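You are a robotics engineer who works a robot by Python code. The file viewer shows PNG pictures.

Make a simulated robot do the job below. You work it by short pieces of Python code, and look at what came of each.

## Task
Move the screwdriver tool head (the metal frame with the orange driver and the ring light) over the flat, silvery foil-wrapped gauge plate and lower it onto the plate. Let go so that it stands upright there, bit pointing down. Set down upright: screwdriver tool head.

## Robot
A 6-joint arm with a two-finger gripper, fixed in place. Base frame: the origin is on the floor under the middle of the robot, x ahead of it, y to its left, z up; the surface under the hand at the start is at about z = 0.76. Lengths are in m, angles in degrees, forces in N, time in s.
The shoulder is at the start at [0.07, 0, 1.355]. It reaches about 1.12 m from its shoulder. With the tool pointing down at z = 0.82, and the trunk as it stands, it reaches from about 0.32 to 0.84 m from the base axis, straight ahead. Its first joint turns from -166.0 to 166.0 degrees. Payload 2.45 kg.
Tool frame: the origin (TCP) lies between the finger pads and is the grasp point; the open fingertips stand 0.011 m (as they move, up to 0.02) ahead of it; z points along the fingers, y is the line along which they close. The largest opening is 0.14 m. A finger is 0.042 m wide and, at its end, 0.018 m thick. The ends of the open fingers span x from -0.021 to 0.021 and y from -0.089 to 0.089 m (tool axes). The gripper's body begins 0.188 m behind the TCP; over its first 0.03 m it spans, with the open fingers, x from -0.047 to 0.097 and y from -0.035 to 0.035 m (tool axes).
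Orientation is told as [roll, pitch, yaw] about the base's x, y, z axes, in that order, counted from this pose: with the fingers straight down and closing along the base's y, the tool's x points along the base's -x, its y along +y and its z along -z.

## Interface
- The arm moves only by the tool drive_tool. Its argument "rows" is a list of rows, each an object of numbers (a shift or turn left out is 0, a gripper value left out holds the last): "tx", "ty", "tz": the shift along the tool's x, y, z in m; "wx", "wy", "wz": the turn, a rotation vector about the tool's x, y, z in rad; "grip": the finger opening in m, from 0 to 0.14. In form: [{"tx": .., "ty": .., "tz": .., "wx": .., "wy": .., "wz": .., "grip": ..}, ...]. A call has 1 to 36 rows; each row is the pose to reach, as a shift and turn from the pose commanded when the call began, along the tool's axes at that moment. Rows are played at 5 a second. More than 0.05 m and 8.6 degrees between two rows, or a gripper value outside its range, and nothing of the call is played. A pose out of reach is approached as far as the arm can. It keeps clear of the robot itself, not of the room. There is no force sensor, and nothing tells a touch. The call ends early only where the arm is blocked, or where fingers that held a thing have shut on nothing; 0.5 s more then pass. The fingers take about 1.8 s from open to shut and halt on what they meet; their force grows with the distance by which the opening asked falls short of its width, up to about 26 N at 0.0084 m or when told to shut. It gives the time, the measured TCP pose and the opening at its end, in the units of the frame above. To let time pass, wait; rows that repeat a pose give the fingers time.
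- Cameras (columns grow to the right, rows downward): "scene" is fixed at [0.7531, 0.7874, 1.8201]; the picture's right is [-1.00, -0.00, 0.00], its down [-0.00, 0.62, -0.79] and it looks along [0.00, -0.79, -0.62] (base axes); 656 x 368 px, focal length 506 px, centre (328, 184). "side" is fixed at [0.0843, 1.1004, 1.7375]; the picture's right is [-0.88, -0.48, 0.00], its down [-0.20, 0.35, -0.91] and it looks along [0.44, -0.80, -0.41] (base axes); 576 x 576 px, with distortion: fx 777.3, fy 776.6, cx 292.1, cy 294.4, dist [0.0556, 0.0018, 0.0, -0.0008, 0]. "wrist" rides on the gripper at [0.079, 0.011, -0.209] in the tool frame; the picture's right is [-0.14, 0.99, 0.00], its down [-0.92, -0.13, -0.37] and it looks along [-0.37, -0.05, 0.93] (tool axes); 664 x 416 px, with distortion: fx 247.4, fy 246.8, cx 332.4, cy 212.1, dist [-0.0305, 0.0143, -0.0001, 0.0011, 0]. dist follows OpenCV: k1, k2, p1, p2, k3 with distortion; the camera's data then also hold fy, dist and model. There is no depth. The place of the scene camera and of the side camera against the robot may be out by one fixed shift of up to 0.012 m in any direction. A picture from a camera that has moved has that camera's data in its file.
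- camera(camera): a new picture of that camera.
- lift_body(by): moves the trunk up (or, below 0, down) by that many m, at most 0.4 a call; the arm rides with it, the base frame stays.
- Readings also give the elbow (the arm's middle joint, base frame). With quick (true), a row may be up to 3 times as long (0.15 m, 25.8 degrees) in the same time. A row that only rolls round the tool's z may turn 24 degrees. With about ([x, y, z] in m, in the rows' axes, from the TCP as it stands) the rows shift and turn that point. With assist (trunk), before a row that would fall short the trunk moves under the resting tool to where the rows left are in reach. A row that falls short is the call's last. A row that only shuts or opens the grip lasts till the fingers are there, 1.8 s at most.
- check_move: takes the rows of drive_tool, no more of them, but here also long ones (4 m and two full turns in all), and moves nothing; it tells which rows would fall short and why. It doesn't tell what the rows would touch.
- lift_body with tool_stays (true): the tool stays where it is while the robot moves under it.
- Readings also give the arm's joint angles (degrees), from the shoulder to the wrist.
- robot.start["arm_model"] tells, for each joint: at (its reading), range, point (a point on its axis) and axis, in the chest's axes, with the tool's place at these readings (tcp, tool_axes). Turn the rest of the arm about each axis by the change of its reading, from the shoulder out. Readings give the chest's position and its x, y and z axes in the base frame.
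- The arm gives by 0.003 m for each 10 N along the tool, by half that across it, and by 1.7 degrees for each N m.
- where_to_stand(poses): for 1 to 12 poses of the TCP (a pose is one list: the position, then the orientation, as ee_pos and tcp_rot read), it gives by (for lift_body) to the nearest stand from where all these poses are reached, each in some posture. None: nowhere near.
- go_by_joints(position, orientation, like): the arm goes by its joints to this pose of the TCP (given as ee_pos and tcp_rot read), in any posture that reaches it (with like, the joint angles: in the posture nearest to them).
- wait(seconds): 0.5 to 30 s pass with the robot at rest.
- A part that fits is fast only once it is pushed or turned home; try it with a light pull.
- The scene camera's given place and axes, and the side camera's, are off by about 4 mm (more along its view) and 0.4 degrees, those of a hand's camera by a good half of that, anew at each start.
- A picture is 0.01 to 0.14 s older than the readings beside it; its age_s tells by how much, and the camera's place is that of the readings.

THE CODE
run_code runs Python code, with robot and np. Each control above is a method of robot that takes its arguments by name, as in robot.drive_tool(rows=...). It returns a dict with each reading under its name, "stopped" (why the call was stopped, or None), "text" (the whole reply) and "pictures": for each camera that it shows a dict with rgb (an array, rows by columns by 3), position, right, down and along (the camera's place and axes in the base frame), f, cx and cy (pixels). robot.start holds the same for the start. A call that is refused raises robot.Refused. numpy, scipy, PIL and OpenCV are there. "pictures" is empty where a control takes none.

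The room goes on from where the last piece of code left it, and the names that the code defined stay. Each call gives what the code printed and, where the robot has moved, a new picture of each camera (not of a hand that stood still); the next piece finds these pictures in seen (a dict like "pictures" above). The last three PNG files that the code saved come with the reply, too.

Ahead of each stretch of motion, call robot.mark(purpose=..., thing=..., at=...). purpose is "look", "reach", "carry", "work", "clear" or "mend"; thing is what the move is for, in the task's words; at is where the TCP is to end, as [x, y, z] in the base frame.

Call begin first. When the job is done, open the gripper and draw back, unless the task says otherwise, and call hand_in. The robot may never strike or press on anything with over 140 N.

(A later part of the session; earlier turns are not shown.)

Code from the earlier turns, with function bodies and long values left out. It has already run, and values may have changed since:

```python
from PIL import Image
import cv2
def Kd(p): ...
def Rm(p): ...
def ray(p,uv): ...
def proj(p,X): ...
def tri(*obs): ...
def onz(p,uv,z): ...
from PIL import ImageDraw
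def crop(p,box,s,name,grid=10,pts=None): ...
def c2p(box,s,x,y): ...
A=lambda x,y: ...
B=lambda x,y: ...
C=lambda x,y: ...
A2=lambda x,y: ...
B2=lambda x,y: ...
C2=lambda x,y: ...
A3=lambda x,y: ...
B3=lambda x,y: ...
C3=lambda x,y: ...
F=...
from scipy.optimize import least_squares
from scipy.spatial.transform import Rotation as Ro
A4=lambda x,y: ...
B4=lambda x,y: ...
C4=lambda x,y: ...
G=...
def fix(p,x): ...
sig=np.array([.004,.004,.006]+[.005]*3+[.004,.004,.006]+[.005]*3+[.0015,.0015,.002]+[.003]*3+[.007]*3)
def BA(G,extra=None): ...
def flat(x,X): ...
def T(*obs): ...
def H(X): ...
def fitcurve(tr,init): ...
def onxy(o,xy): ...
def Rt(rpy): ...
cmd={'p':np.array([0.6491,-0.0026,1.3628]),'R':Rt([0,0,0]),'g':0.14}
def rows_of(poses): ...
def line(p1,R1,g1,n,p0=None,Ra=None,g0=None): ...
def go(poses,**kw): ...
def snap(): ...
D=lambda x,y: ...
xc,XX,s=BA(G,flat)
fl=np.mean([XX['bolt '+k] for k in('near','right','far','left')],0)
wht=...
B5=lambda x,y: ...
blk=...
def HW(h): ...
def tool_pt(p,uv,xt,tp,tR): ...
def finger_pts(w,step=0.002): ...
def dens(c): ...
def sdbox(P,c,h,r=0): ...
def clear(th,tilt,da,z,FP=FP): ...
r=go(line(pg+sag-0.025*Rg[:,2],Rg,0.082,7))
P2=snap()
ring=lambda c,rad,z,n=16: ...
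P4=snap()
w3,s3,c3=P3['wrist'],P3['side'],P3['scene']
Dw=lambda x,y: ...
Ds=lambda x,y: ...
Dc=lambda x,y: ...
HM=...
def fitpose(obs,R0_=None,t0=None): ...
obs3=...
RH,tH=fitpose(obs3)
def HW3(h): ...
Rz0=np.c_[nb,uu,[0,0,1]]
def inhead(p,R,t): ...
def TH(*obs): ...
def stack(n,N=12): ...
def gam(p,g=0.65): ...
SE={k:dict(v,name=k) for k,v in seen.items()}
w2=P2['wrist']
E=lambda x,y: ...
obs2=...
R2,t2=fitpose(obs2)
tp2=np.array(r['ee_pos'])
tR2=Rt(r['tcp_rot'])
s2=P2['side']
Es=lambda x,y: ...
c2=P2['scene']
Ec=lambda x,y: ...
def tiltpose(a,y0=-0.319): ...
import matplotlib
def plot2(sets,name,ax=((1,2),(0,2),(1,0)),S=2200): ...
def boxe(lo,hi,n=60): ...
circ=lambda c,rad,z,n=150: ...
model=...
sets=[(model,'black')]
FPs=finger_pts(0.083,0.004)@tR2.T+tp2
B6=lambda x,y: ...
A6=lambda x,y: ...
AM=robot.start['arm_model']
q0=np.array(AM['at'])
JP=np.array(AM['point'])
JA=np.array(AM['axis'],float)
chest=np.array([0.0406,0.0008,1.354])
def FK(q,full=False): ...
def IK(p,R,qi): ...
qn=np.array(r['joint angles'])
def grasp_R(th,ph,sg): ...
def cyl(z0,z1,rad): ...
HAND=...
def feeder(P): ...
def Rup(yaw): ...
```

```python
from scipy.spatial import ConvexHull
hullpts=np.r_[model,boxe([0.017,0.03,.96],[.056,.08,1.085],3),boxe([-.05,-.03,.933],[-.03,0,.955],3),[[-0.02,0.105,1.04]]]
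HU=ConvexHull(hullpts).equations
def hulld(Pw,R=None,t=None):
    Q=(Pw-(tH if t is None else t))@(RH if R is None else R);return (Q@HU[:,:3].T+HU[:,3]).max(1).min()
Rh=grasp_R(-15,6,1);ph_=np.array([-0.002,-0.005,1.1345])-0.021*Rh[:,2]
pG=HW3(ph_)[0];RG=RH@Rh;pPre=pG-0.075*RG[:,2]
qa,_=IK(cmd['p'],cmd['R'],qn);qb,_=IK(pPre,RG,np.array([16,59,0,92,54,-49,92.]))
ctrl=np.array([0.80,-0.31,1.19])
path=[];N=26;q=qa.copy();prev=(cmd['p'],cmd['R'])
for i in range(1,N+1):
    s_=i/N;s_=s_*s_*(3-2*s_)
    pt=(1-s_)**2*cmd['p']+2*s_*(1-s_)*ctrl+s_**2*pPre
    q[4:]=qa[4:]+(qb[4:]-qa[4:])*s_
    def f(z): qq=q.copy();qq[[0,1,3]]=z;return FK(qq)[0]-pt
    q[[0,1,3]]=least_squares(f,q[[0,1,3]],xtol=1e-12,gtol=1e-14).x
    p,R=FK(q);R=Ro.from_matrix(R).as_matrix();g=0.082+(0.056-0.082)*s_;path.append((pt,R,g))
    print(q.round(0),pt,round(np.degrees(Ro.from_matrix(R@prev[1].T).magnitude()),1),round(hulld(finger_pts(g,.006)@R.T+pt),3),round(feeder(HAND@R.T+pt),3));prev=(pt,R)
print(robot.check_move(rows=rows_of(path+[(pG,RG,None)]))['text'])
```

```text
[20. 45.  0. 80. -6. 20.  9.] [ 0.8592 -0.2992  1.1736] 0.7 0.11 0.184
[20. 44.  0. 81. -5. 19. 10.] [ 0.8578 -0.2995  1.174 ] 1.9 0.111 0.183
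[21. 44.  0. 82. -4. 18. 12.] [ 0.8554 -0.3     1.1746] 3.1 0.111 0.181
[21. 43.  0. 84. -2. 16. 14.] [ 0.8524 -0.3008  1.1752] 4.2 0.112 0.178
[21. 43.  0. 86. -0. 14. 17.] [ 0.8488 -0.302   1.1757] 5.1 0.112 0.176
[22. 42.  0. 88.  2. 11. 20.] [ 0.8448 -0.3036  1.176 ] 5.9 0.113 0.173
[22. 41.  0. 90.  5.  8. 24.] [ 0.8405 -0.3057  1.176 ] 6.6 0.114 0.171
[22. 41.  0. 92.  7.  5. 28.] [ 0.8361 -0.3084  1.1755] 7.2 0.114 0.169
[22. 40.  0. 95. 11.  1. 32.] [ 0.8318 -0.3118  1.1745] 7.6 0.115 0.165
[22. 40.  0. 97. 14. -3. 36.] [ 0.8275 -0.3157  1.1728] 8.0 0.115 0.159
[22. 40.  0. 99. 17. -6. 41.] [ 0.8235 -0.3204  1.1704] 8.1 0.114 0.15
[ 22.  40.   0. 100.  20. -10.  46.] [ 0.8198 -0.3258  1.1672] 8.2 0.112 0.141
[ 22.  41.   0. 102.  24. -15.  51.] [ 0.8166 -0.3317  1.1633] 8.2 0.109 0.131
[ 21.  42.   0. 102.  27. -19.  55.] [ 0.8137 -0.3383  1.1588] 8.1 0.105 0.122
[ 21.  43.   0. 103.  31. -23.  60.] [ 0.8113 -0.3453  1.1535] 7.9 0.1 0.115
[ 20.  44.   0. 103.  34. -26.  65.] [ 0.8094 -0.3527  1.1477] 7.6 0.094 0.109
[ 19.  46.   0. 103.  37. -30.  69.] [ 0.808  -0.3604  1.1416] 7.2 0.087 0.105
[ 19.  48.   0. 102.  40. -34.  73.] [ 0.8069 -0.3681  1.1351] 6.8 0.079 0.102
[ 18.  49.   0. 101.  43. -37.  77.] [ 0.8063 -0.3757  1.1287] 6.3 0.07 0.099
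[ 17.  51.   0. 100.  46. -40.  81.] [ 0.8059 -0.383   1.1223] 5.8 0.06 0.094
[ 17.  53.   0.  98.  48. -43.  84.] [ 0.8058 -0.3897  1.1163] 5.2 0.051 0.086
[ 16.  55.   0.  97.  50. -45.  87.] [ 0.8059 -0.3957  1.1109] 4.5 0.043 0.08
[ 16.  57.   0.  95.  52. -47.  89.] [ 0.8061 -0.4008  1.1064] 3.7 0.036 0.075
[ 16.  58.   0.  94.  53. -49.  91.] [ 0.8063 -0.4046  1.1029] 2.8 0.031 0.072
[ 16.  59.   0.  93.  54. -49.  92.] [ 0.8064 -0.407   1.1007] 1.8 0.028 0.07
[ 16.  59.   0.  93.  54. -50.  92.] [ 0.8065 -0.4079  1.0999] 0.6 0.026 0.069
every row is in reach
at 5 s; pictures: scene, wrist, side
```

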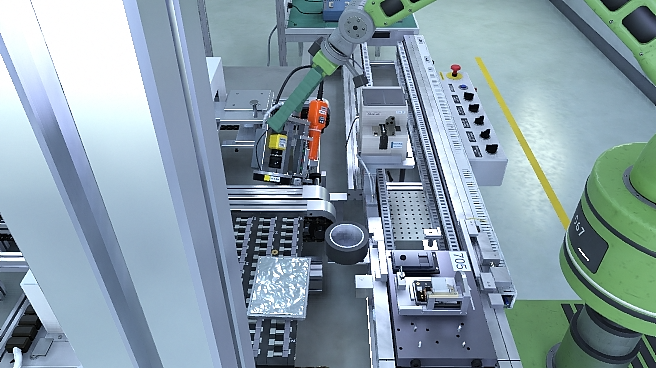

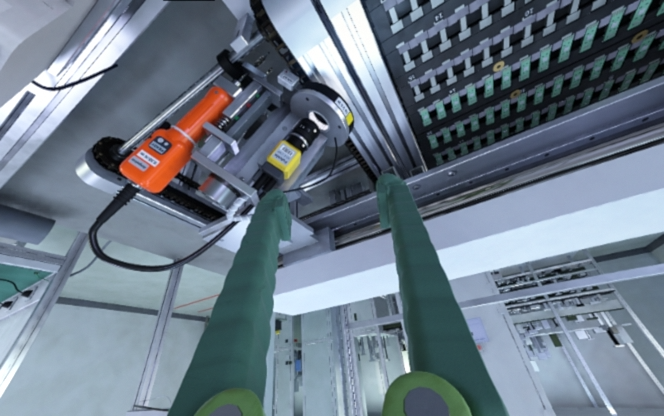

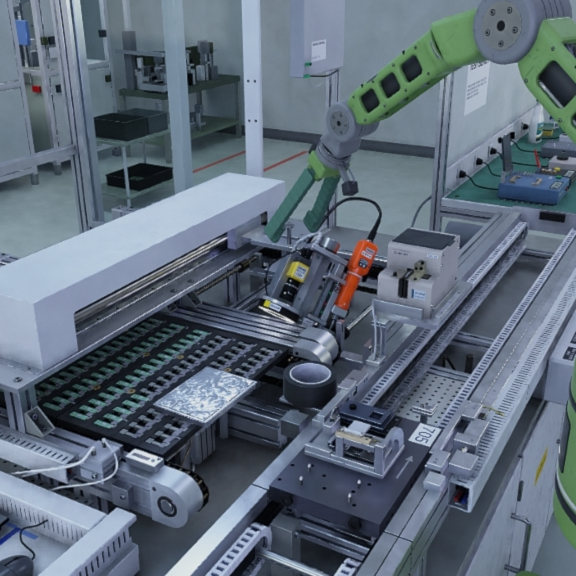

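```python
robot.mark(purpose="mend",thing="screwdriver tool head",at=pG.tolist())
r=go(path)
def snapN(N=6): return {n:stack(n,N) for n in('scene','side','wrist')}
P5=snapN();r5=r
crop(gam(P5['wrist'],.8),(170,60,430,300),4.5,'a.png')
crop(inhead(P5['wrist'],RH,tH),(170,60,430,300),4.5,'b.png',pts=model[::4])
crop(P5['side'],(250,170,440,360),5.5,'c.png')
```

```text
time_s: 10.8
ee_pos: [0.8055, -0.4079, 1.1007]
tcp_rot: [66.5, 24.5, -156.7]
opening: 0.0566
joint angles: [15.5, 58.7, 0.0, 93.1, 53.8, -49.4, 92.2]
elbow: [0.4315, -0.1023, 1.5382]
joints allow a turn about the tool's z of: [80.0, -260.0]
trunk travel left (down, up): [-0.165, 0.065]
chest position: [0.0407, 0.0008, 1.3539]
chest axes: [[1.0, 0.0, 0.0], [0.0, 1.0, 0.0], [0.0, 0.0, 1.0]]
stopped None cmd [ 0.8065 -0.4079  1.0999]
at 11 s; pictures: scene, wrist, side, a.png, b.png, c.png
```

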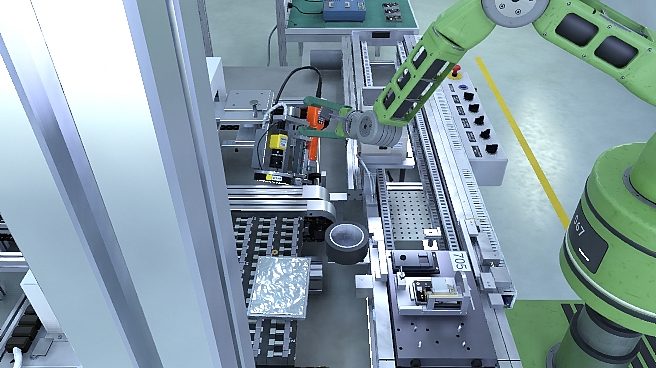

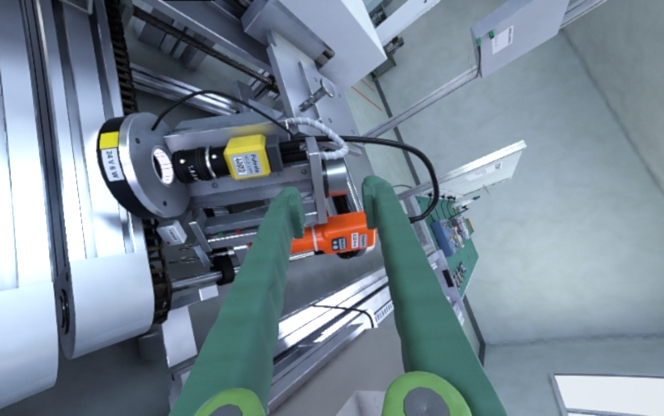

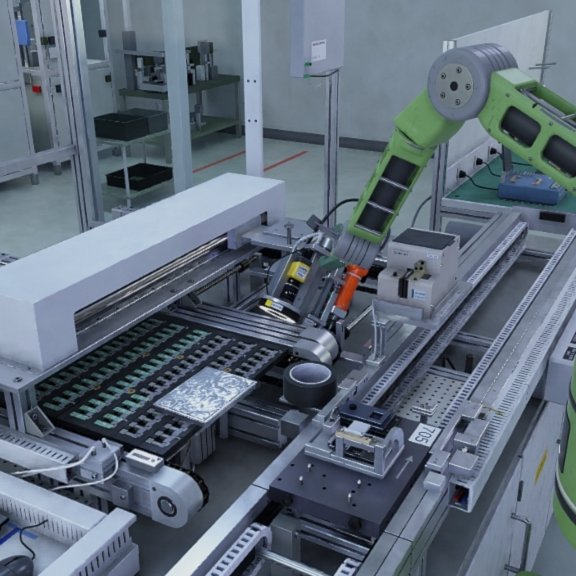

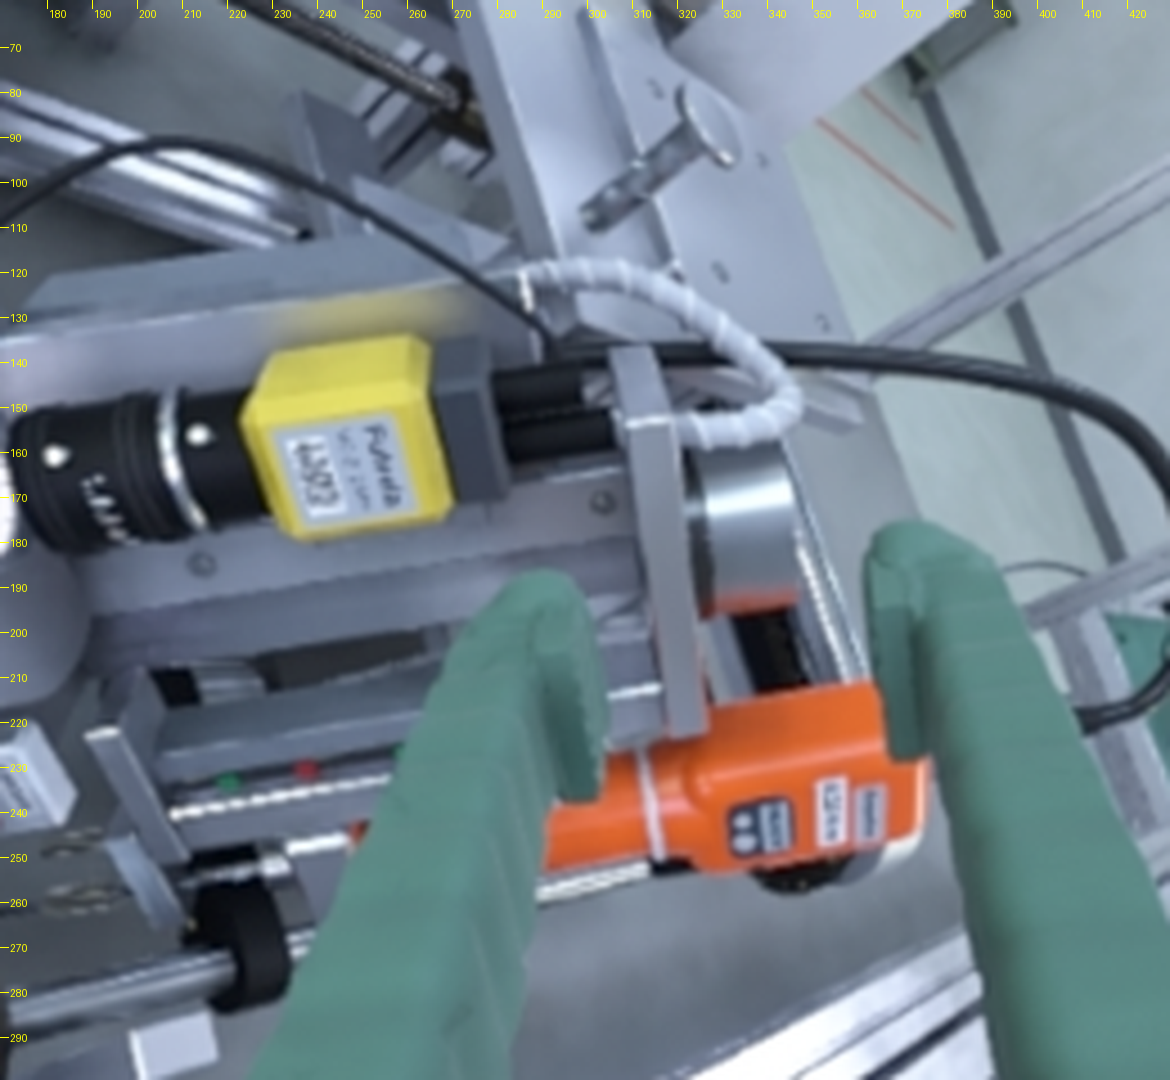

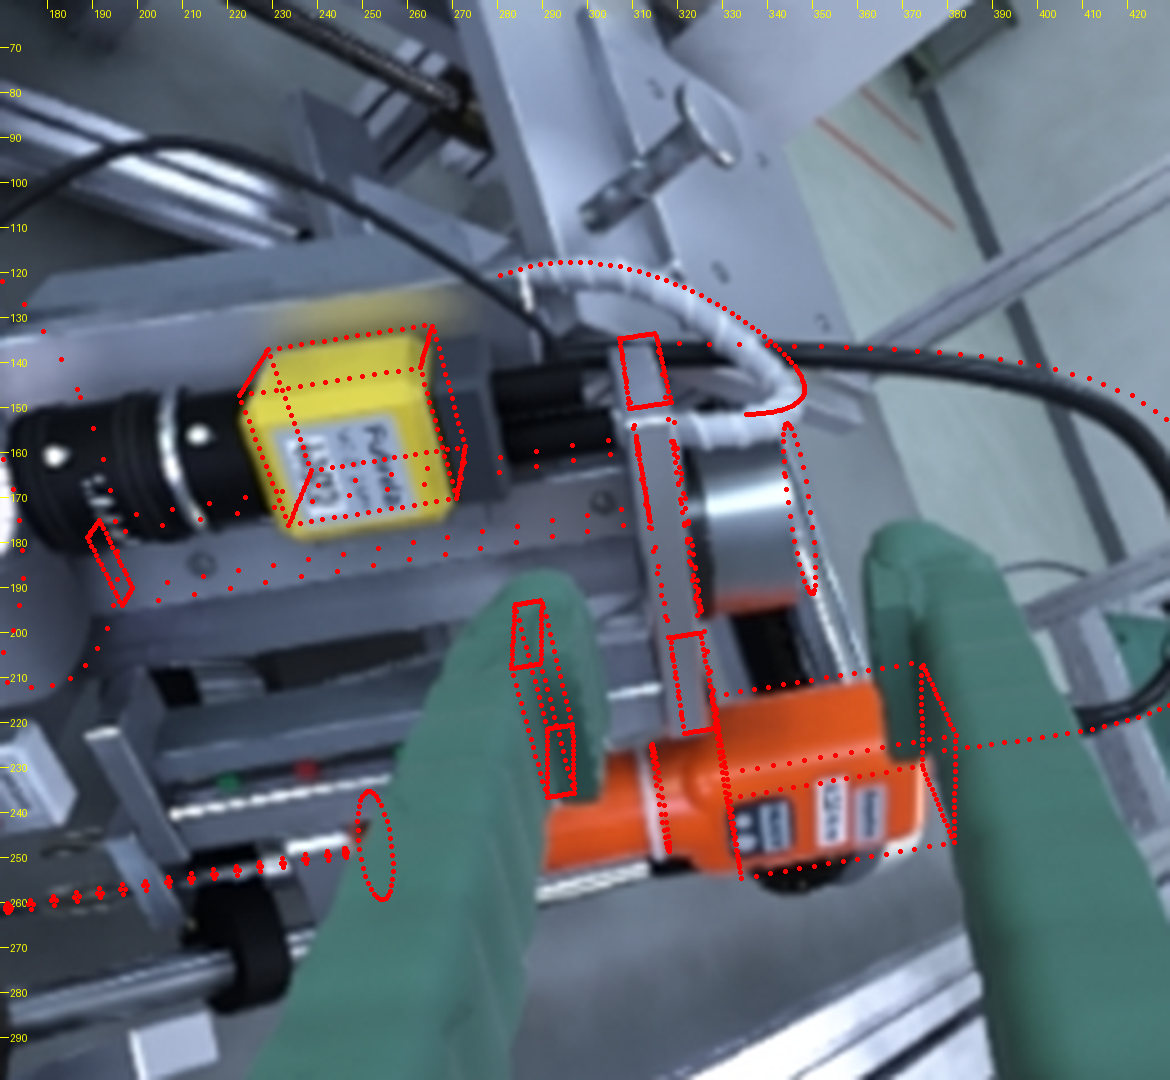

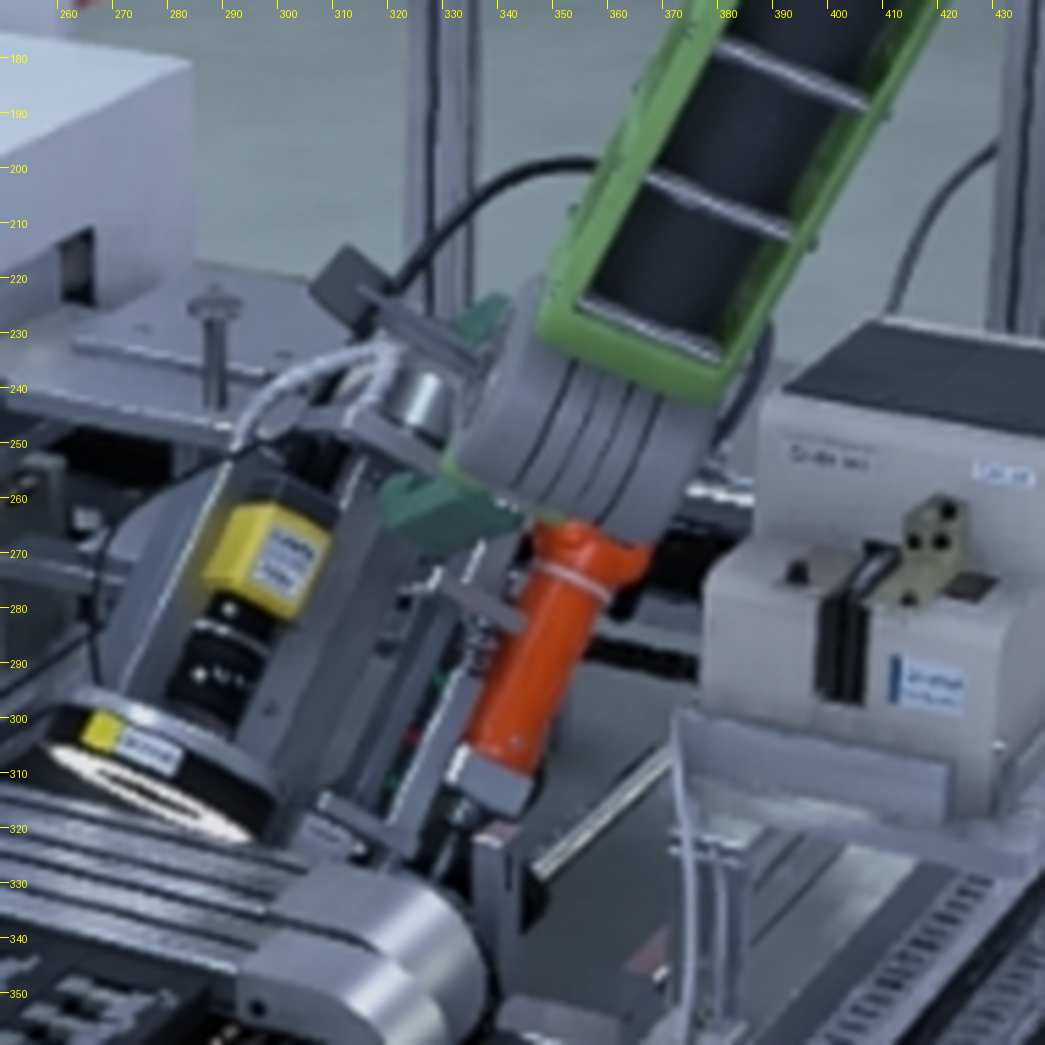

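```python
w5,s5,c5=P5['wrist'],P5['side'],P5['scene']
crop(gam(w5,.8),(90,100,270,280),6,'a.png')
crop(s5,(245,210,365,350),8,'b.png')
crop(c5,(240,90,335,200),10,'c.png')
```

```text
at 11 s; pictures: a.png, b.png, c.png
```

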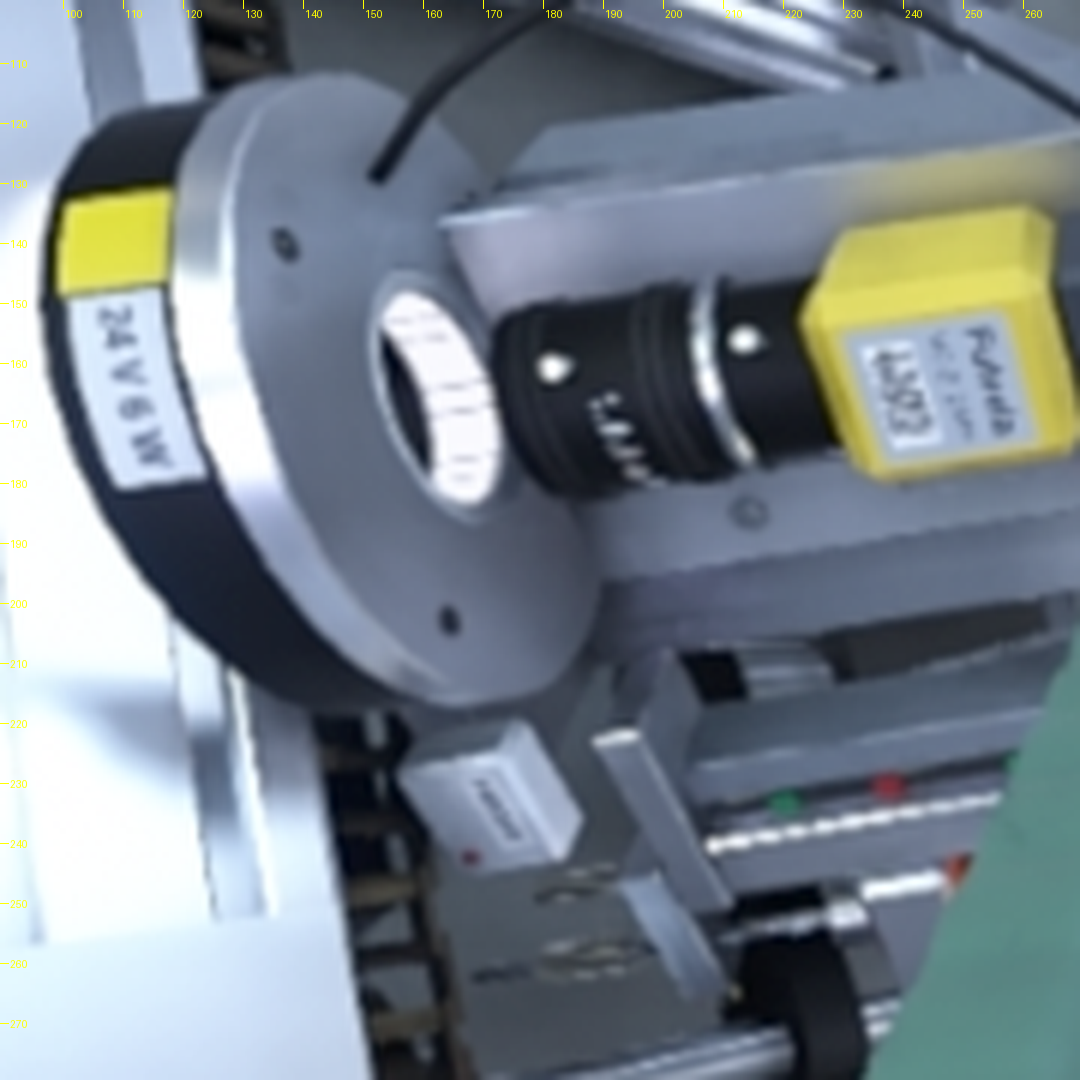

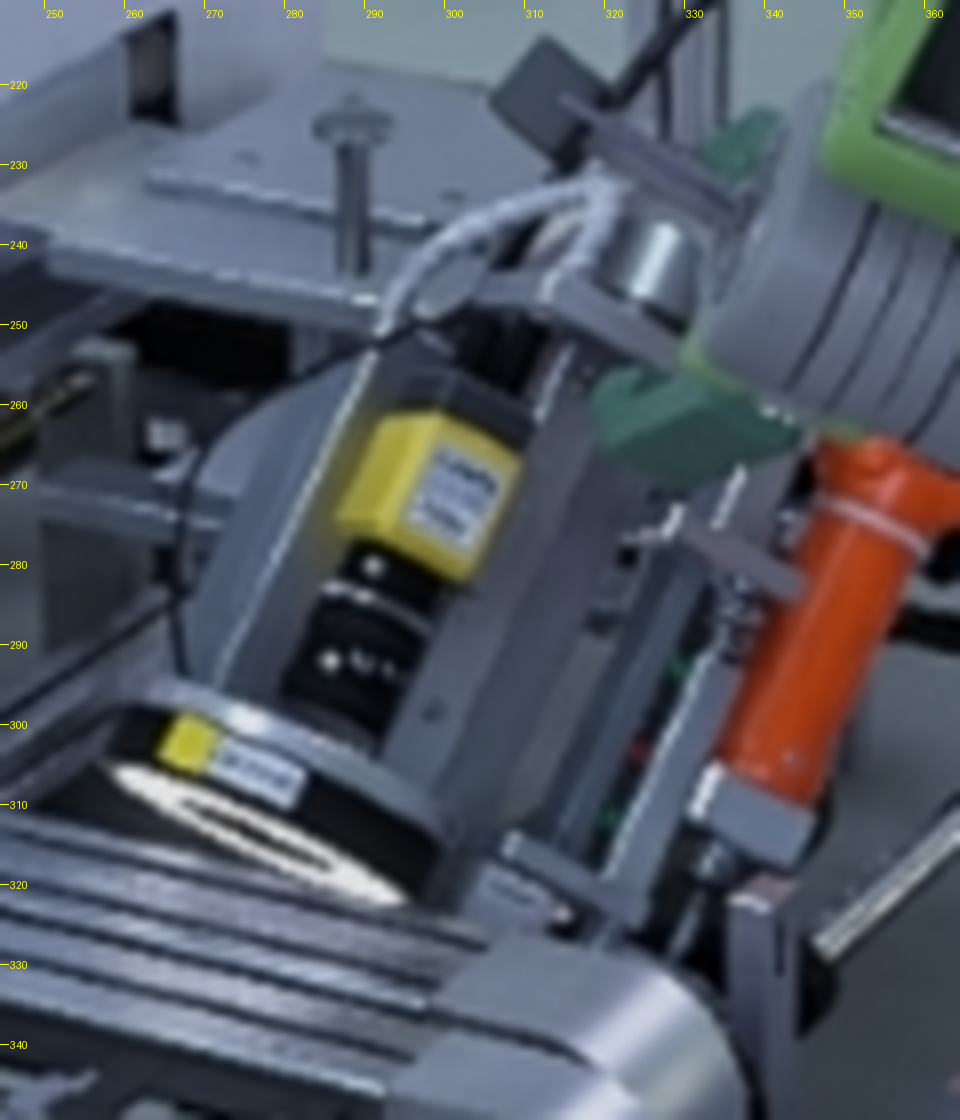

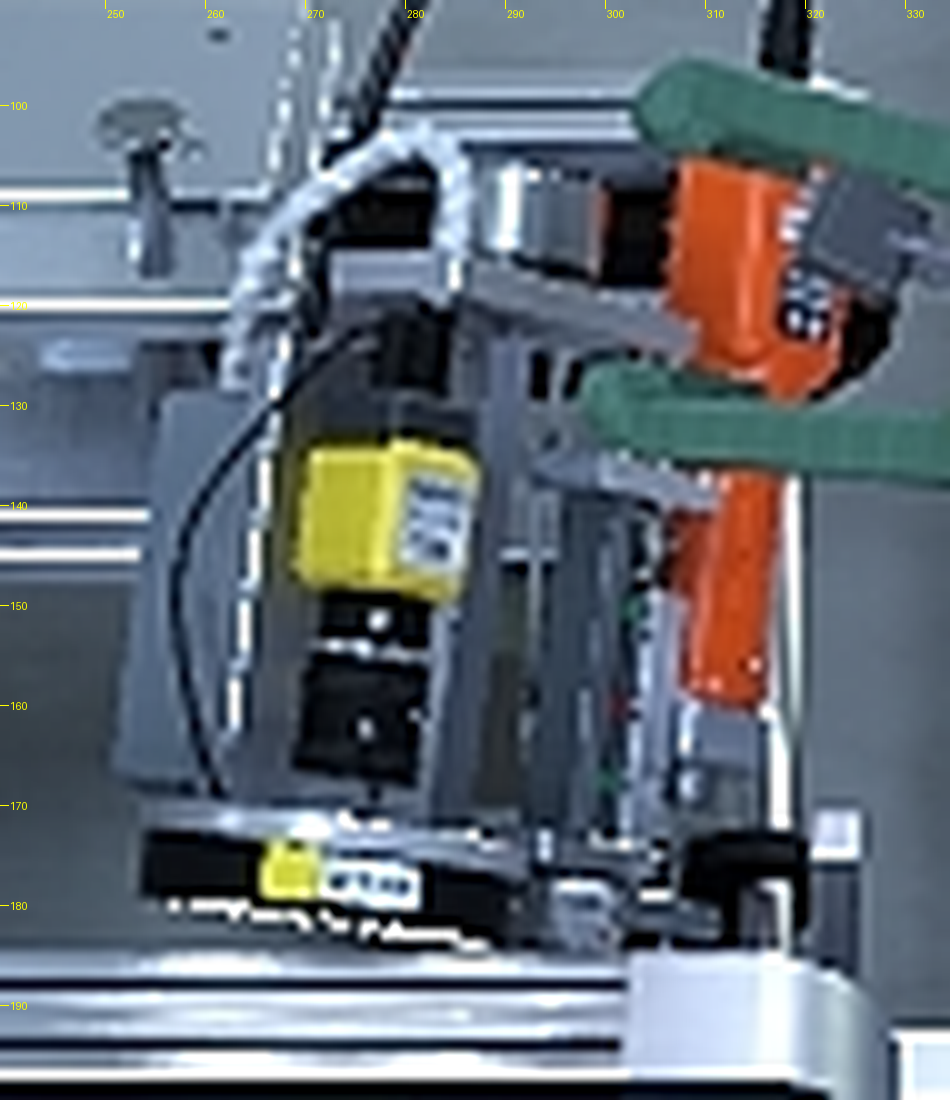

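```python
Fw=lambda x,y:(w5,c2p((90,100),6,x,y));Fw2=lambda x,y:(w5,c2p((170,60),4.5,x,y));Fs=lambda x,y:(s5,c2p((245,210),8,x,y));Fc=lambda x,y:(c5,c2p((240,90),10,x,y))
HM.update({'k1':np.array([-.024,.064,1.015]),'k2':np.array([-.024,.066,.985]),'green2':np.array([-.021,-.045,.985]),'nozzle':np.array([-.018,-.061,.922]),'wire':np.array([-.003,.095,.96])})
obs0=[(k,o) for k in('ring hole front','ring hole right','ylabel','red','green','bolt near','bolt right','bolt far','bolt left') for o in G[k]]
obs0+=[('tp near',o) for o in F['tp near']+(D(728,476),)]+[('tp right',o) for o in F['tp right']+(D(351,522),)]+[('dtop',o) for o in(A(415,253),B(530,305),C3(240,548))]+[('cs low',D(565,295)),('green2',D(380,233)),('green2',B3(579,685)),('k1',B3(295,682)),('k2',B3(297,784)),('wire',D(781,182)),('wire',B3(170,865)),('wire',A3(296,881))]
obs2+=[('green2',E(350,358)),('nozzle',E(367,216)),('wire',E(893,373))]
obs3+=[('cs low',Dw(424,542)),('cs low',Ds(433,710)),('cs up',Dw(211,795)),('cs up',Ds(587,377)),('sred',Dw(432,258)),('bit',Dw(346,162)),('nozzle',Dw(360,241)),('green2',Dw(288,379)),('green2',Ds(612,817)),('green2',Dc(548,612)),('k1',Dw(517,627)),('k2',Dw(575,552)),('k1',Ds(365,566)),('k2',Ds(319,663)),('wire',Dw(676,588))]
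obs5=[('ring hole front',Fw(286,245)),('ring hole right',Fw(449,620)),('ylabel',Fw(114,242)),('red',Fw(888,786)),('green2',Fw(784,803)),('sred',Fw(471,858)),('bit',Fw(470,976)),('nozzle',Fw(535,898)),('cs low',Fw(749,512)),('cs up',Fw2(603,502)),('k1',Fw(744,340)),('k2',Fw(554,367)),('wire',Fw(376,181)),('tp near',Fw2(670,420)),('tp right',Fw2(708,734)),
('ylabel',Fs(189,743)),('red',Fs(638,752)),('green',Fs(676,667)),('green2',Fs(608,820)),('cs low',Fs(431,710)),('k1',Fs(374,566)),('k2',Fs(330,661)),
('ylabel',Fc(290,871)),('red',Fc(617,705)),('green',Fc(631,610)),('green2',Fc(607,783)),('k1',Fc(378,620)),('k2',Fc(366,729))]
GS={k:v for k,v in G.items() if k not in HM}
GS['knob2']=(Fc(140,122),Fs(352,124),Fw2(708,125),C3(318,716))
GS['post']=(Fc(835,833),Ds(762,888),Dw(195,122),Fw2(173,1043),D(205,30))
def BA2(GS,states,init):
    sk=list(GS);hk=[k for k in HM if sum(k==a for ob in states for a,_ in ob)>=2];c0=np.array([0,0,1.04])
    X0=np.array([T(*GS[k])[0] for k in sk]);H0=np.array([HM[k] for k in hk])
    views={id(p):p for ob in states for _,(p,_) in ob};wv=[i for i,p in views.items() if p['name']=='wrist']
    z0=np.r_[xc,X0.ravel(),H0.ravel(),np.concatenate([np.r_[Ro.from_matrix(R).as_rotvec(),R@c0+t] for R,t in init[1:]]),np.zeros(6*len(wv))]
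    def un(z):
        a=21;X=z[a:a+X0.size].reshape(-1,3);a+=X0.size;Hh=z[a:a+H0.size].reshape(-1,3);a+=H0.size;ps=[init[0]]
        for i in range(len(init)-1):
            R=Ro.from_rotvec(z[a:a+3]).as_matrix();ps.append((R,z[a+3:a+6]-R@c0));a+=6
        return z[:21],dict(zip(sk,X)),dict(zip(hk,Hh)),ps,z[a:].reshape(-1,6)
    def res(z):
        x,X,Hh,ps,dv=un(z);r=[x/sig,flat(x,X),(dv/np.array([.0005]*3+[.001]*3)).ravel()];by={}
        for k in sk:
            for p,uv in GS[k]: by.setdefault(id(p),[]).append((X[k],uv))
        for ob,(R,t) in zip(states,ps):
            for k,(p,uv) in ob:
                if k in Hh: by.setdefault(id(p),[]).append((R@Hh[k]+t,uv))
        for i,l in by.items():
            xx=x.copy()
            if i in wv: xx[12:18]+=dv[wv.index(i)]
            r.append(((proj(fix(views[i],xx),[a for a,_ in l])-np.array([b for _,b in l]))/0.3).ravel())
        return np.concatenate(r)
    s=least_squares(res,z0,x_scale=.01,loss='soft_l1',f_scale=1.5,max_nfev=40)
    print('rms',np.sqrt(np.mean(s.fun**2)));return un(s.x)
xn,Xs,Hn,ps,dv=BA2(GS,[obs0,obs2,obs3,obs5],[(Rz0,fl),(R2,t2),(RH,tH),(RH,tH)])
print((xn/sig).round(2),dv)
for k in Hn: print(k,Hn[k],Hn[k]-HM[k])
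for k in Xs: print(k,Xs[k])
for R,t in ps: print(R,R@[0,0,1.135]+t,np.degrees(np.arccos(R[2,2])))
print(np.degrees(Ro.from_matrix(ps[3][0]@ps[2][0].T).as_rotvec()))
```

```text
rms 0.6674800426763379
[-0.01  0.06  0.25  0.68  0.31  0.43  0.05  0.69 -0.38  0.17  0.35 -0.03 -0.15  0.29 -0.5   0.03  0.62 -0.56 -0.5   0.57 -1.58] [[-0.      0.0001  0.      0.0005  0.0001 -0.0009]
 [-0.0006  0.0001 -0.0001 -0.0002  0.0006  0.0028]
 [-0.     -0.      0.      0.     -0.      0.    ]
 [ 0.0004 -0.0002  0.0002  0.     -0.0005 -0.0015]
 [ 0.0001  0.     -0.0002 -0.0003  0.      0.0004]]
ring hole front [-0.0358  0.0889  0.959 ] [-0.0011 -0.0006 -0.0004]
ring hole right [-0.0497  0.0288  0.9588] [-0.0011 -0.0007 -0.0005]
ylabel [-0.0437  0.095   0.9424] [-0.0012 -0.0006 -0.0003]
red [-0.0225 -0.0451  1.0057] [-0.0014 -0.0001 -0.0006]
green [-0.0228 -0.0448  1.0342] [-0.0002 -0.0006 -0.0009]
bolt near [-0.0119  0.0128  1.1528] [-0.001  -0.0003 -0.0005]
bolt right [-0.0145 -0.011   1.1526] [-0.0013 -0.0003 -0.0004]
bolt far [ 0.0092 -0.0136  1.1522] [-0.0013 -0.0003 -0.0004]
bolt left [0.0126 0.0105 1.1524] [-0.001  -0.0004 -0.0005]
tp near [-0.0255  0.0468  1.1207] [-0.0007 -0.0002  0.0002]
tp right [-0.0276 -0.0524  1.121 ] [-0.0022  0.0004  0.0003]
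dtop [-0.018  -0.0839  1.193 ] [-0.0032  0.0014  0.0019]
bit [-0.0127 -0.0894  0.8935] [ 0.0018 -0.0024 -0.0005]
cs low [0.0043 0.0106 0.9909] [-0.0027 -0.0009  0.0014]
cs up [0.0016 0.0123 1.1016] [-0.0051  0.0013  0.0007]
sred [-0.0492 -0.0233  0.9374] [-0.0021  0.      0.001 ]
k1 [-0.0295  0.0614  1.0156] [-0.0055 -0.0026  0.0006]
k2 [-0.0304  0.0616  0.9847] [-0.0064 -0.0044 -0.0003]
green2 [-0.0225 -0.0451  0.9834] [-0.0015 -0.0001 -0.0016]
nozzle [-0.0171 -0.0634  0.9214] [ 0.0009 -0.0024 -0.0006]
wire [-0.0051  0.0877  0.9595] [-0.0021 -0.0073 -0.0005]
h1 [0.6071 0.1549 0.9254]
h2 [0.6072 0.1986 0.9254]
h3 [0.5475 0.1548 0.9256]
h4 [0.5326 0.1838 0.9254]
h5 [0.4726 0.1395 0.9254]
h6 [0.4877 0.1689 0.9255]
h7 [0.4726 0.1984 0.9254]
lab1 [ 0.4623 -0.0707  0.9258]
lab2 [ 0.4228 -0.0073  0.9256]
lab3 [ 0.4629 -0.0077  0.9253]
dome [ 0.7082 -0.1009  0.9471]
knob [ 0.5803 -0.027   0.9508]
pc0 [ 0.9182 -0.041   0.9365]
pc1 [ 0.7938 -0.0373  0.9364]
pc2 [0.8004 0.134  0.9369]
pc3 [0.9232 0.1295 0.9369]
brass [ 0.8826 -0.0642  0.9268]
knob2 [ 0.9666 -0.4775  1.1038]
post [ 0.7697 -0.3666  0.9364]
[[ 0.9157  0.4019  0.    ]
 [-0.4019  0.9157  0.    ]
 [ 0.      0.      1.    ]] [ 0.8706 -0.3126  1.135 ] 0.0
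[[ 0.916   0.4011  0.0007]
 [-0.3775  0.8628 -0.3363]
 [-0.1355  0.3078  0.9418]] [ 0.87   -0.3823  1.1258] 19.6511468944413
[[ 0.7311  0.666  -0.1483]
 [-0.6033  0.5295 -0.5963]
 [-0.3186  0.5254  0.7889]] [ 0.86   -0.4803  1.067 ] 37.91272676270346
[[ 0.7625  0.633  -0.134 ]
 [-0.5593  0.5406 -0.6284]
 [-0.3253  0.5541  0.7662]] [ 0.862  -0.484   1.0637] 39.98309360834574
[ 1.9018 -0.9668  2.5608]
at 11 s; pictures: none, as the robot has not moved
```

```python
xc=xn;HM.update(Hn);RH,tH=ps[3]
tipH=np.array([-0.006,-0.004,1.1345]);ph_=tipH-0.021*Rh[:,2]
pG=HW3(ph_)[0];RG=Ro.from_matrix(RH@Rh).as_matrix()
print(pG,RG.T@(pG-cmd['p']),np.degrees(Ro.from_matrix(RG@cmd['R'].T).magnitude()),'feeder',feeder(HAND@RG.T+pG))
for b in(0.06,0.05,0.045,0.04,0.03): print(b,hulld(finger_pts(.056,.004)@RG.T+pG-b*RG[:,2]))
TP={'scene':np.float32([[277.3,151.5],[271,135],[268.5,176.6],[270,109],[280,103],[263,124]]),'side':np.float32([[291.2,280.2],[293,262],[268.1,302.4],[305,236],[293,248]])}
def flow(Pa,Pb):
    o={}
    for n in TP:
        a=cv2.cvtColor(Pa[n]['rgb'],cv2.COLOR_RGB2GRAY);b=cv2.cvtColor(Pb[n]['rgb'],cv2.COLOR_RGB2GRAY)
        q,st,e=cv2.calcOpticalFlowPyrLK(a,b,TP[n].reshape(-1,1,2),None,winSize=(11,11),maxLevel=1)
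        o[n]=np.linalg.norm(q[:,0]-TP[n],axis=1)
    return o
def quiet(poses):
    r=robot.drive_tool(rows=rows_of(poses));cmd['p'],cmd['R']=poses[-1][0].copy(),poses[-1][1].copy()
    for q in poses:
        if q[2] is not None: cmd['g']=q[2]
    return r
print(flow(P5,snapN(4)))
```

```text
[ 0.8433 -0.4669  1.0709] [-0.0056  0.0021  0.0751] 3.743365991216654 feeder 0.018811206403327316
0.06 0.014471548285214186
0.05 0.005053984170592718
0.045 0.0003452021132820948
0.04 -0.004363579944028639
0.03 -0.013781144058650108
{'scene': array([0.0025, 0.0035, 0.0049, 0.0018, 0.0016, 0.0011], dtype=float32), 'side': array([0.0084, 0.0045, 0.001 , 0.002 , 0.0043], dtype=float32)}
at 11 s; pictures: none, as the robot has not moved
```

```python
robot.mark(purpose="mend",thing="screwdriver tool head",at=pG.tolist())
Pp=P5
for b,n in((0.047,4),(0.038,2),(0.030,2),(0.024,2)):
    r=quiet(line(pG-b*RG[:,2],RG,None,n));Pn=snapN(4);fw=flow(Pp,Pn);Pp=Pn
    print(b,r['time_s'],RG.T@(np.array(r['ee_pos'])-cmd['p']),r['opening'],r['stopped'],fw)
    if max(np.median(v) for v in fw.values())>0.2: print('head moved');break
P6=Pn
crop(gam(P6['wrist'],.8),(200,90,430,300),5,'a.png')
crop(inhead(P6['wrist'],RH,tH),(60,70,430,300),3,'b.png',pts=np.array(list(HM.values())))
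crop(P6['scene'],(240,70,400,200),7,'c.png')
```

```text
0.047 12.1 [-0.0015  0.0018 -0.0038] 0.0566 None {'scene': array([0.0021, 0.0019, 0.0046, 0.0066, 0.0084, 0.0051], dtype=float32), 'side': array([0.0053, 0.0058, 0.0055, 0.0242, 0.0042], dtype=float32)}
0.038 13.0 [-0.0017  0.0008 -0.0004] 0.0566 None {'scene': array([0.0049, 0.0064, 0.0021, 0.0033, 0.0021, 0.0027], dtype=float32), 'side': array([0.0072, 0.0055, 0.0046, 0.0045, 0.0019], dtype=float32)}
0.03 13.7 [-0.0003  0.0008 -0.0012] 0.0566 None {'scene': array([0.004 , 0.0065, 0.0033, 0.0059, 0.0023, 0.0017], dtype=float32), 'side': array([0.0097, 0.0112, 0.0032, 0.0077, 0.007 ], dtype=float32)}
0.024 14.5 [ 0.0004  0.0002 -0.0002] 0.0566 None {'scene': array([0.0004, 0.0046, 0.0018, 0.0035, 0.0016, 0.0002], dtype=float32), 'side': array([0.006 , 0.0084, 0.0037, 0.0057, 0.007 ], dtype=float32)}
at 15 s; pictures: scene, wrist, side, a.png, b.png, c.png
```

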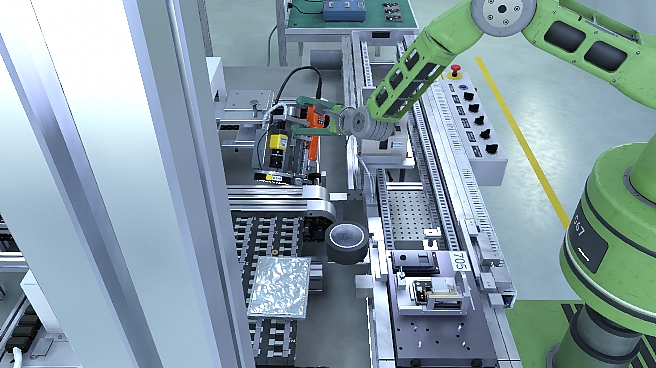

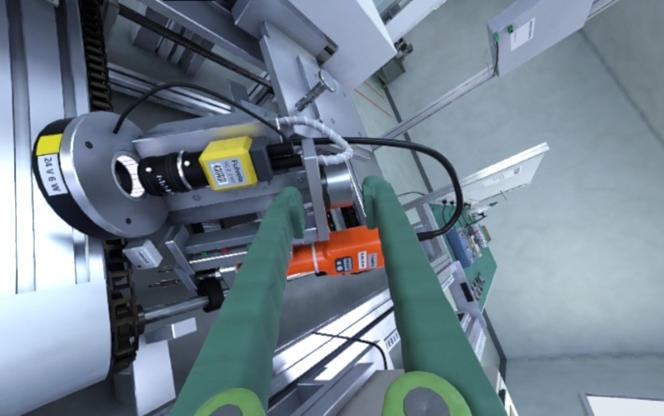

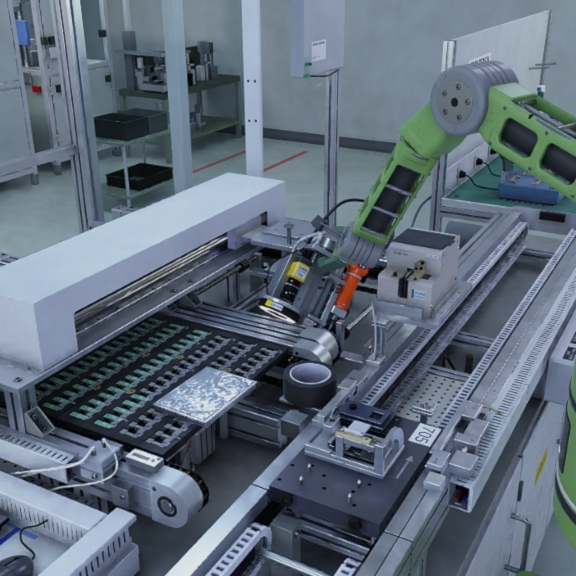

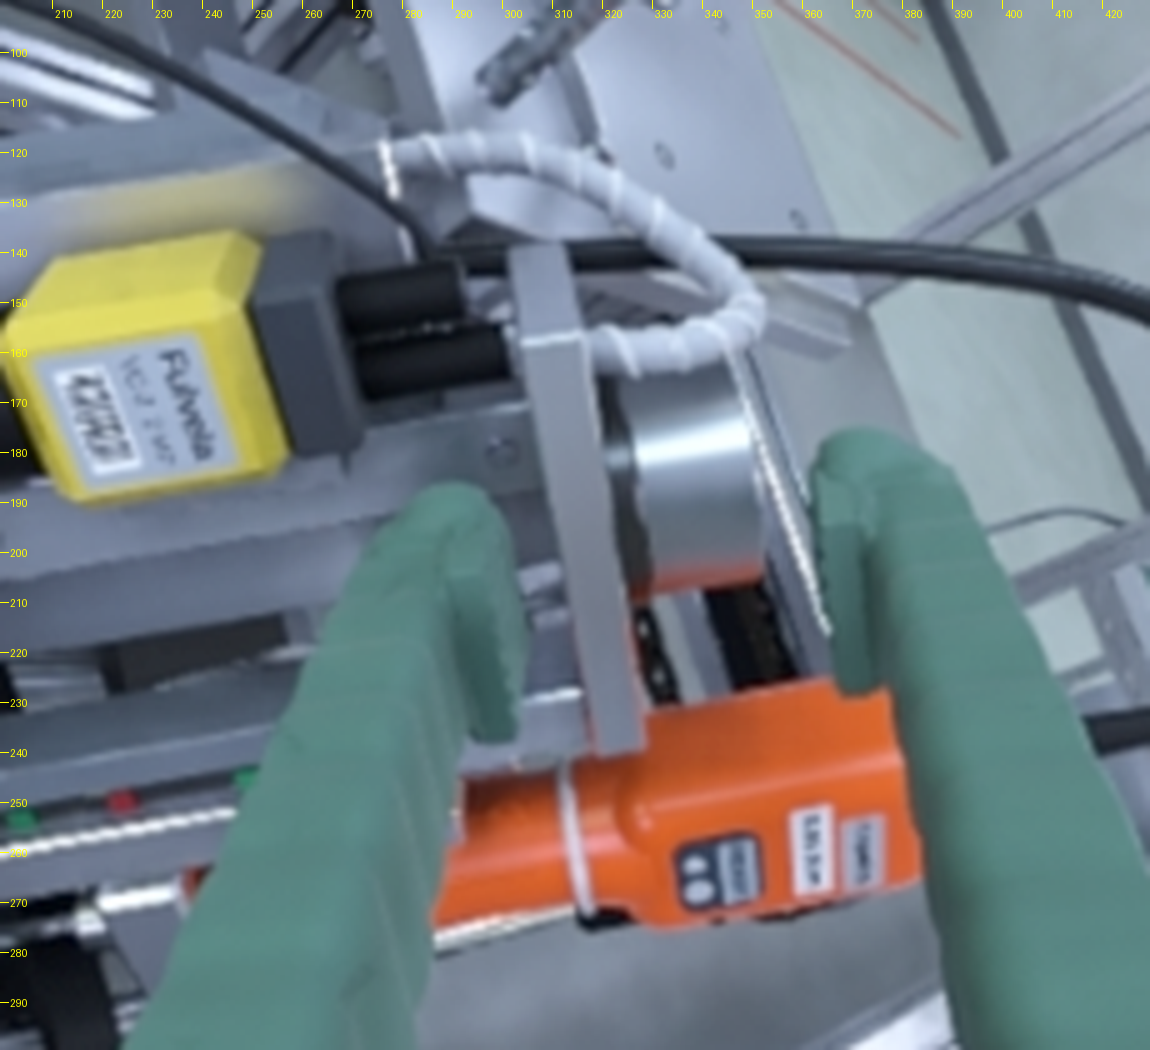

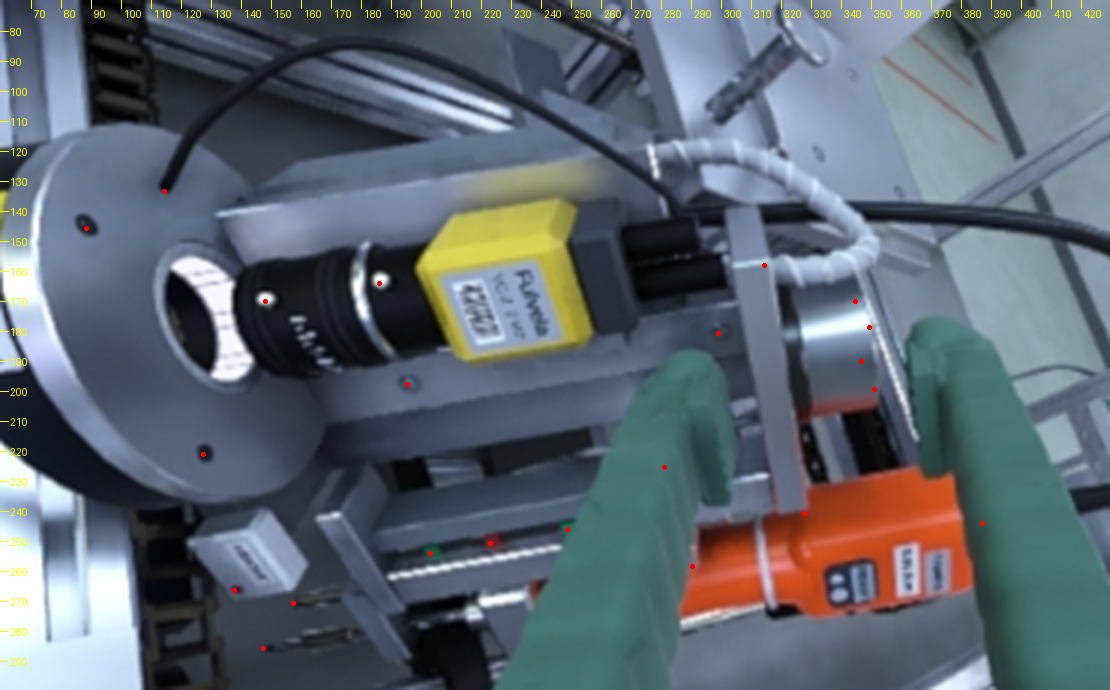

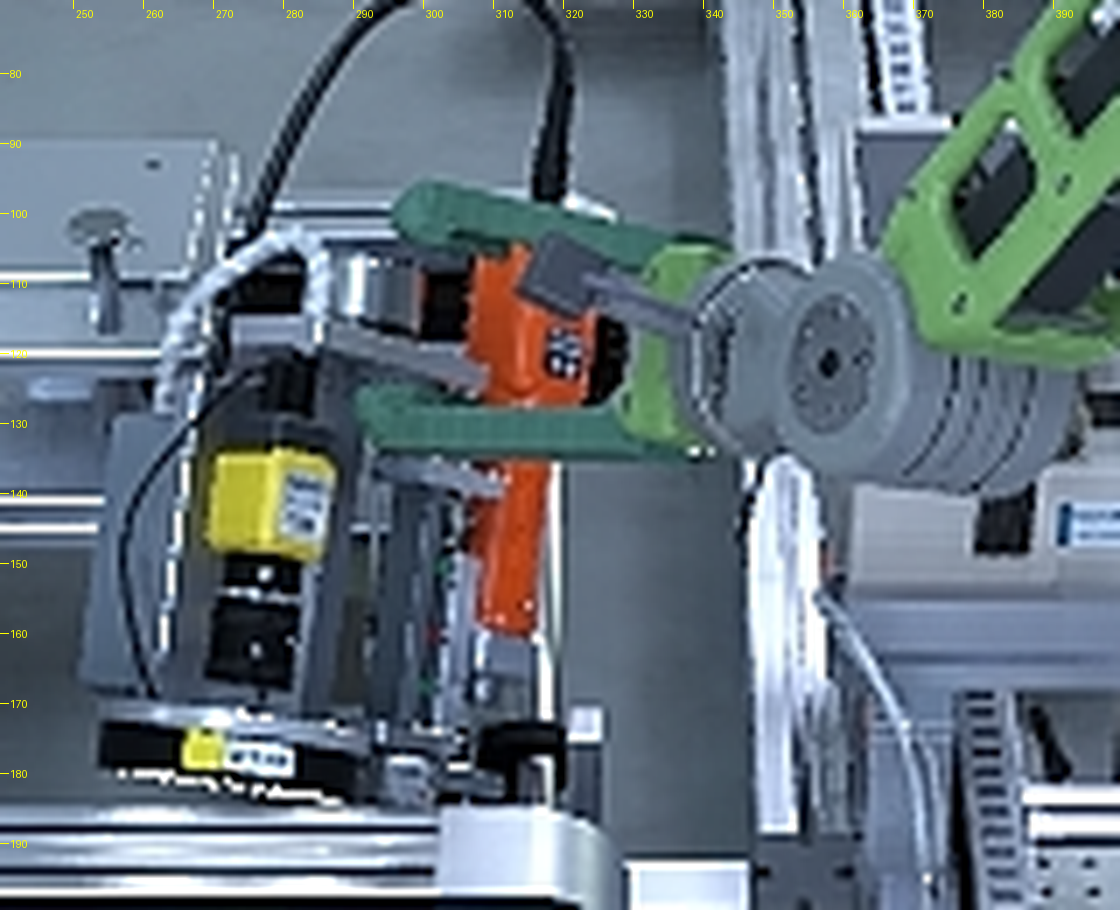

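```python
for b in(0.018,0.013,0.008,0.004,0.0):
    r=quiet(line(pG-b*RG[:,2],RG,None,2));Pn=snapN(4);fw=flow(Pp,Pn);Pp=Pn
    print(b,r['time_s'],RG.T@(np.array(r['ee_pos'])-cmd['p']),r['opening'],r['stopped'],fw)
    if max(np.median(v) for v in fw.values())>0.05: print('head moved');break
P6=Pn
crop(gam(P6['wrist'],.8),(200,90,430,300),5,'a.png')
crop(inhead(P6['wrist'],RH,tH),(20,70,430,320),2.8,'b.png',pts=np.array(list(HM.values())))
crop(P6['scene'],(240,70,400,200),7,'c.png')
```

```text
0.018 15.3 [-0.0005  0.001  -0.0004] 0.0566 None {'scene': array([0.0012, 0.0055, 0.0005, 0.0093, 0.0008, 0.0008], dtype=float32), 'side': array([0.0035, 0.0042, 0.006 , 0.0098, 0.0019], dtype=float32)}
0.013 16.1 [-0.0013  0.0008  0.0001] 0.0566 None {'scene': array([0.0017, 0.0052, 0.0031, 0.0029, 0.0008, 0.0028], dtype=float32), 'side': array([0.0037, 0.0056, 0.0029, 0.0154, 0.012 ], dtype=float32)}
0.008 16.7 [0.0006 0.0001 0.    ] 0.0566 None {'scene': array([0.002 , 0.0043, 0.0008, 0.0193, 0.0021, 0.0061], dtype=float32), 'side': array([0.0042, 0.0165, 0.0023, 0.0035, 0.0028], dtype=float32)}
0.004 17.2 [ 0.0008  0.     -0.0001] 0.0566 None {'scene': array([0.0027, 0.004 , 0.0016, 0.0031, 0.002 , 0.0014], dtype=float32), 'side': array([0.0045, 0.0079, 0.0021, 0.0024, 0.0072], dtype=float32)}
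0.0 17.9 [ 0.0002  0.0011 -0.0005] 0.0566 None {'scene': array([0.0004, 0.0075, 0.0022, 0.0025, 0.0008, 0.0057], dtype=float32), 'side': array([0.0024, 0.0079, 0.0063, 0.0078, 0.0035], dtype=float32)}
at 18 s; pictures: scene, wrist, side, a.png, b.png, c.png
```

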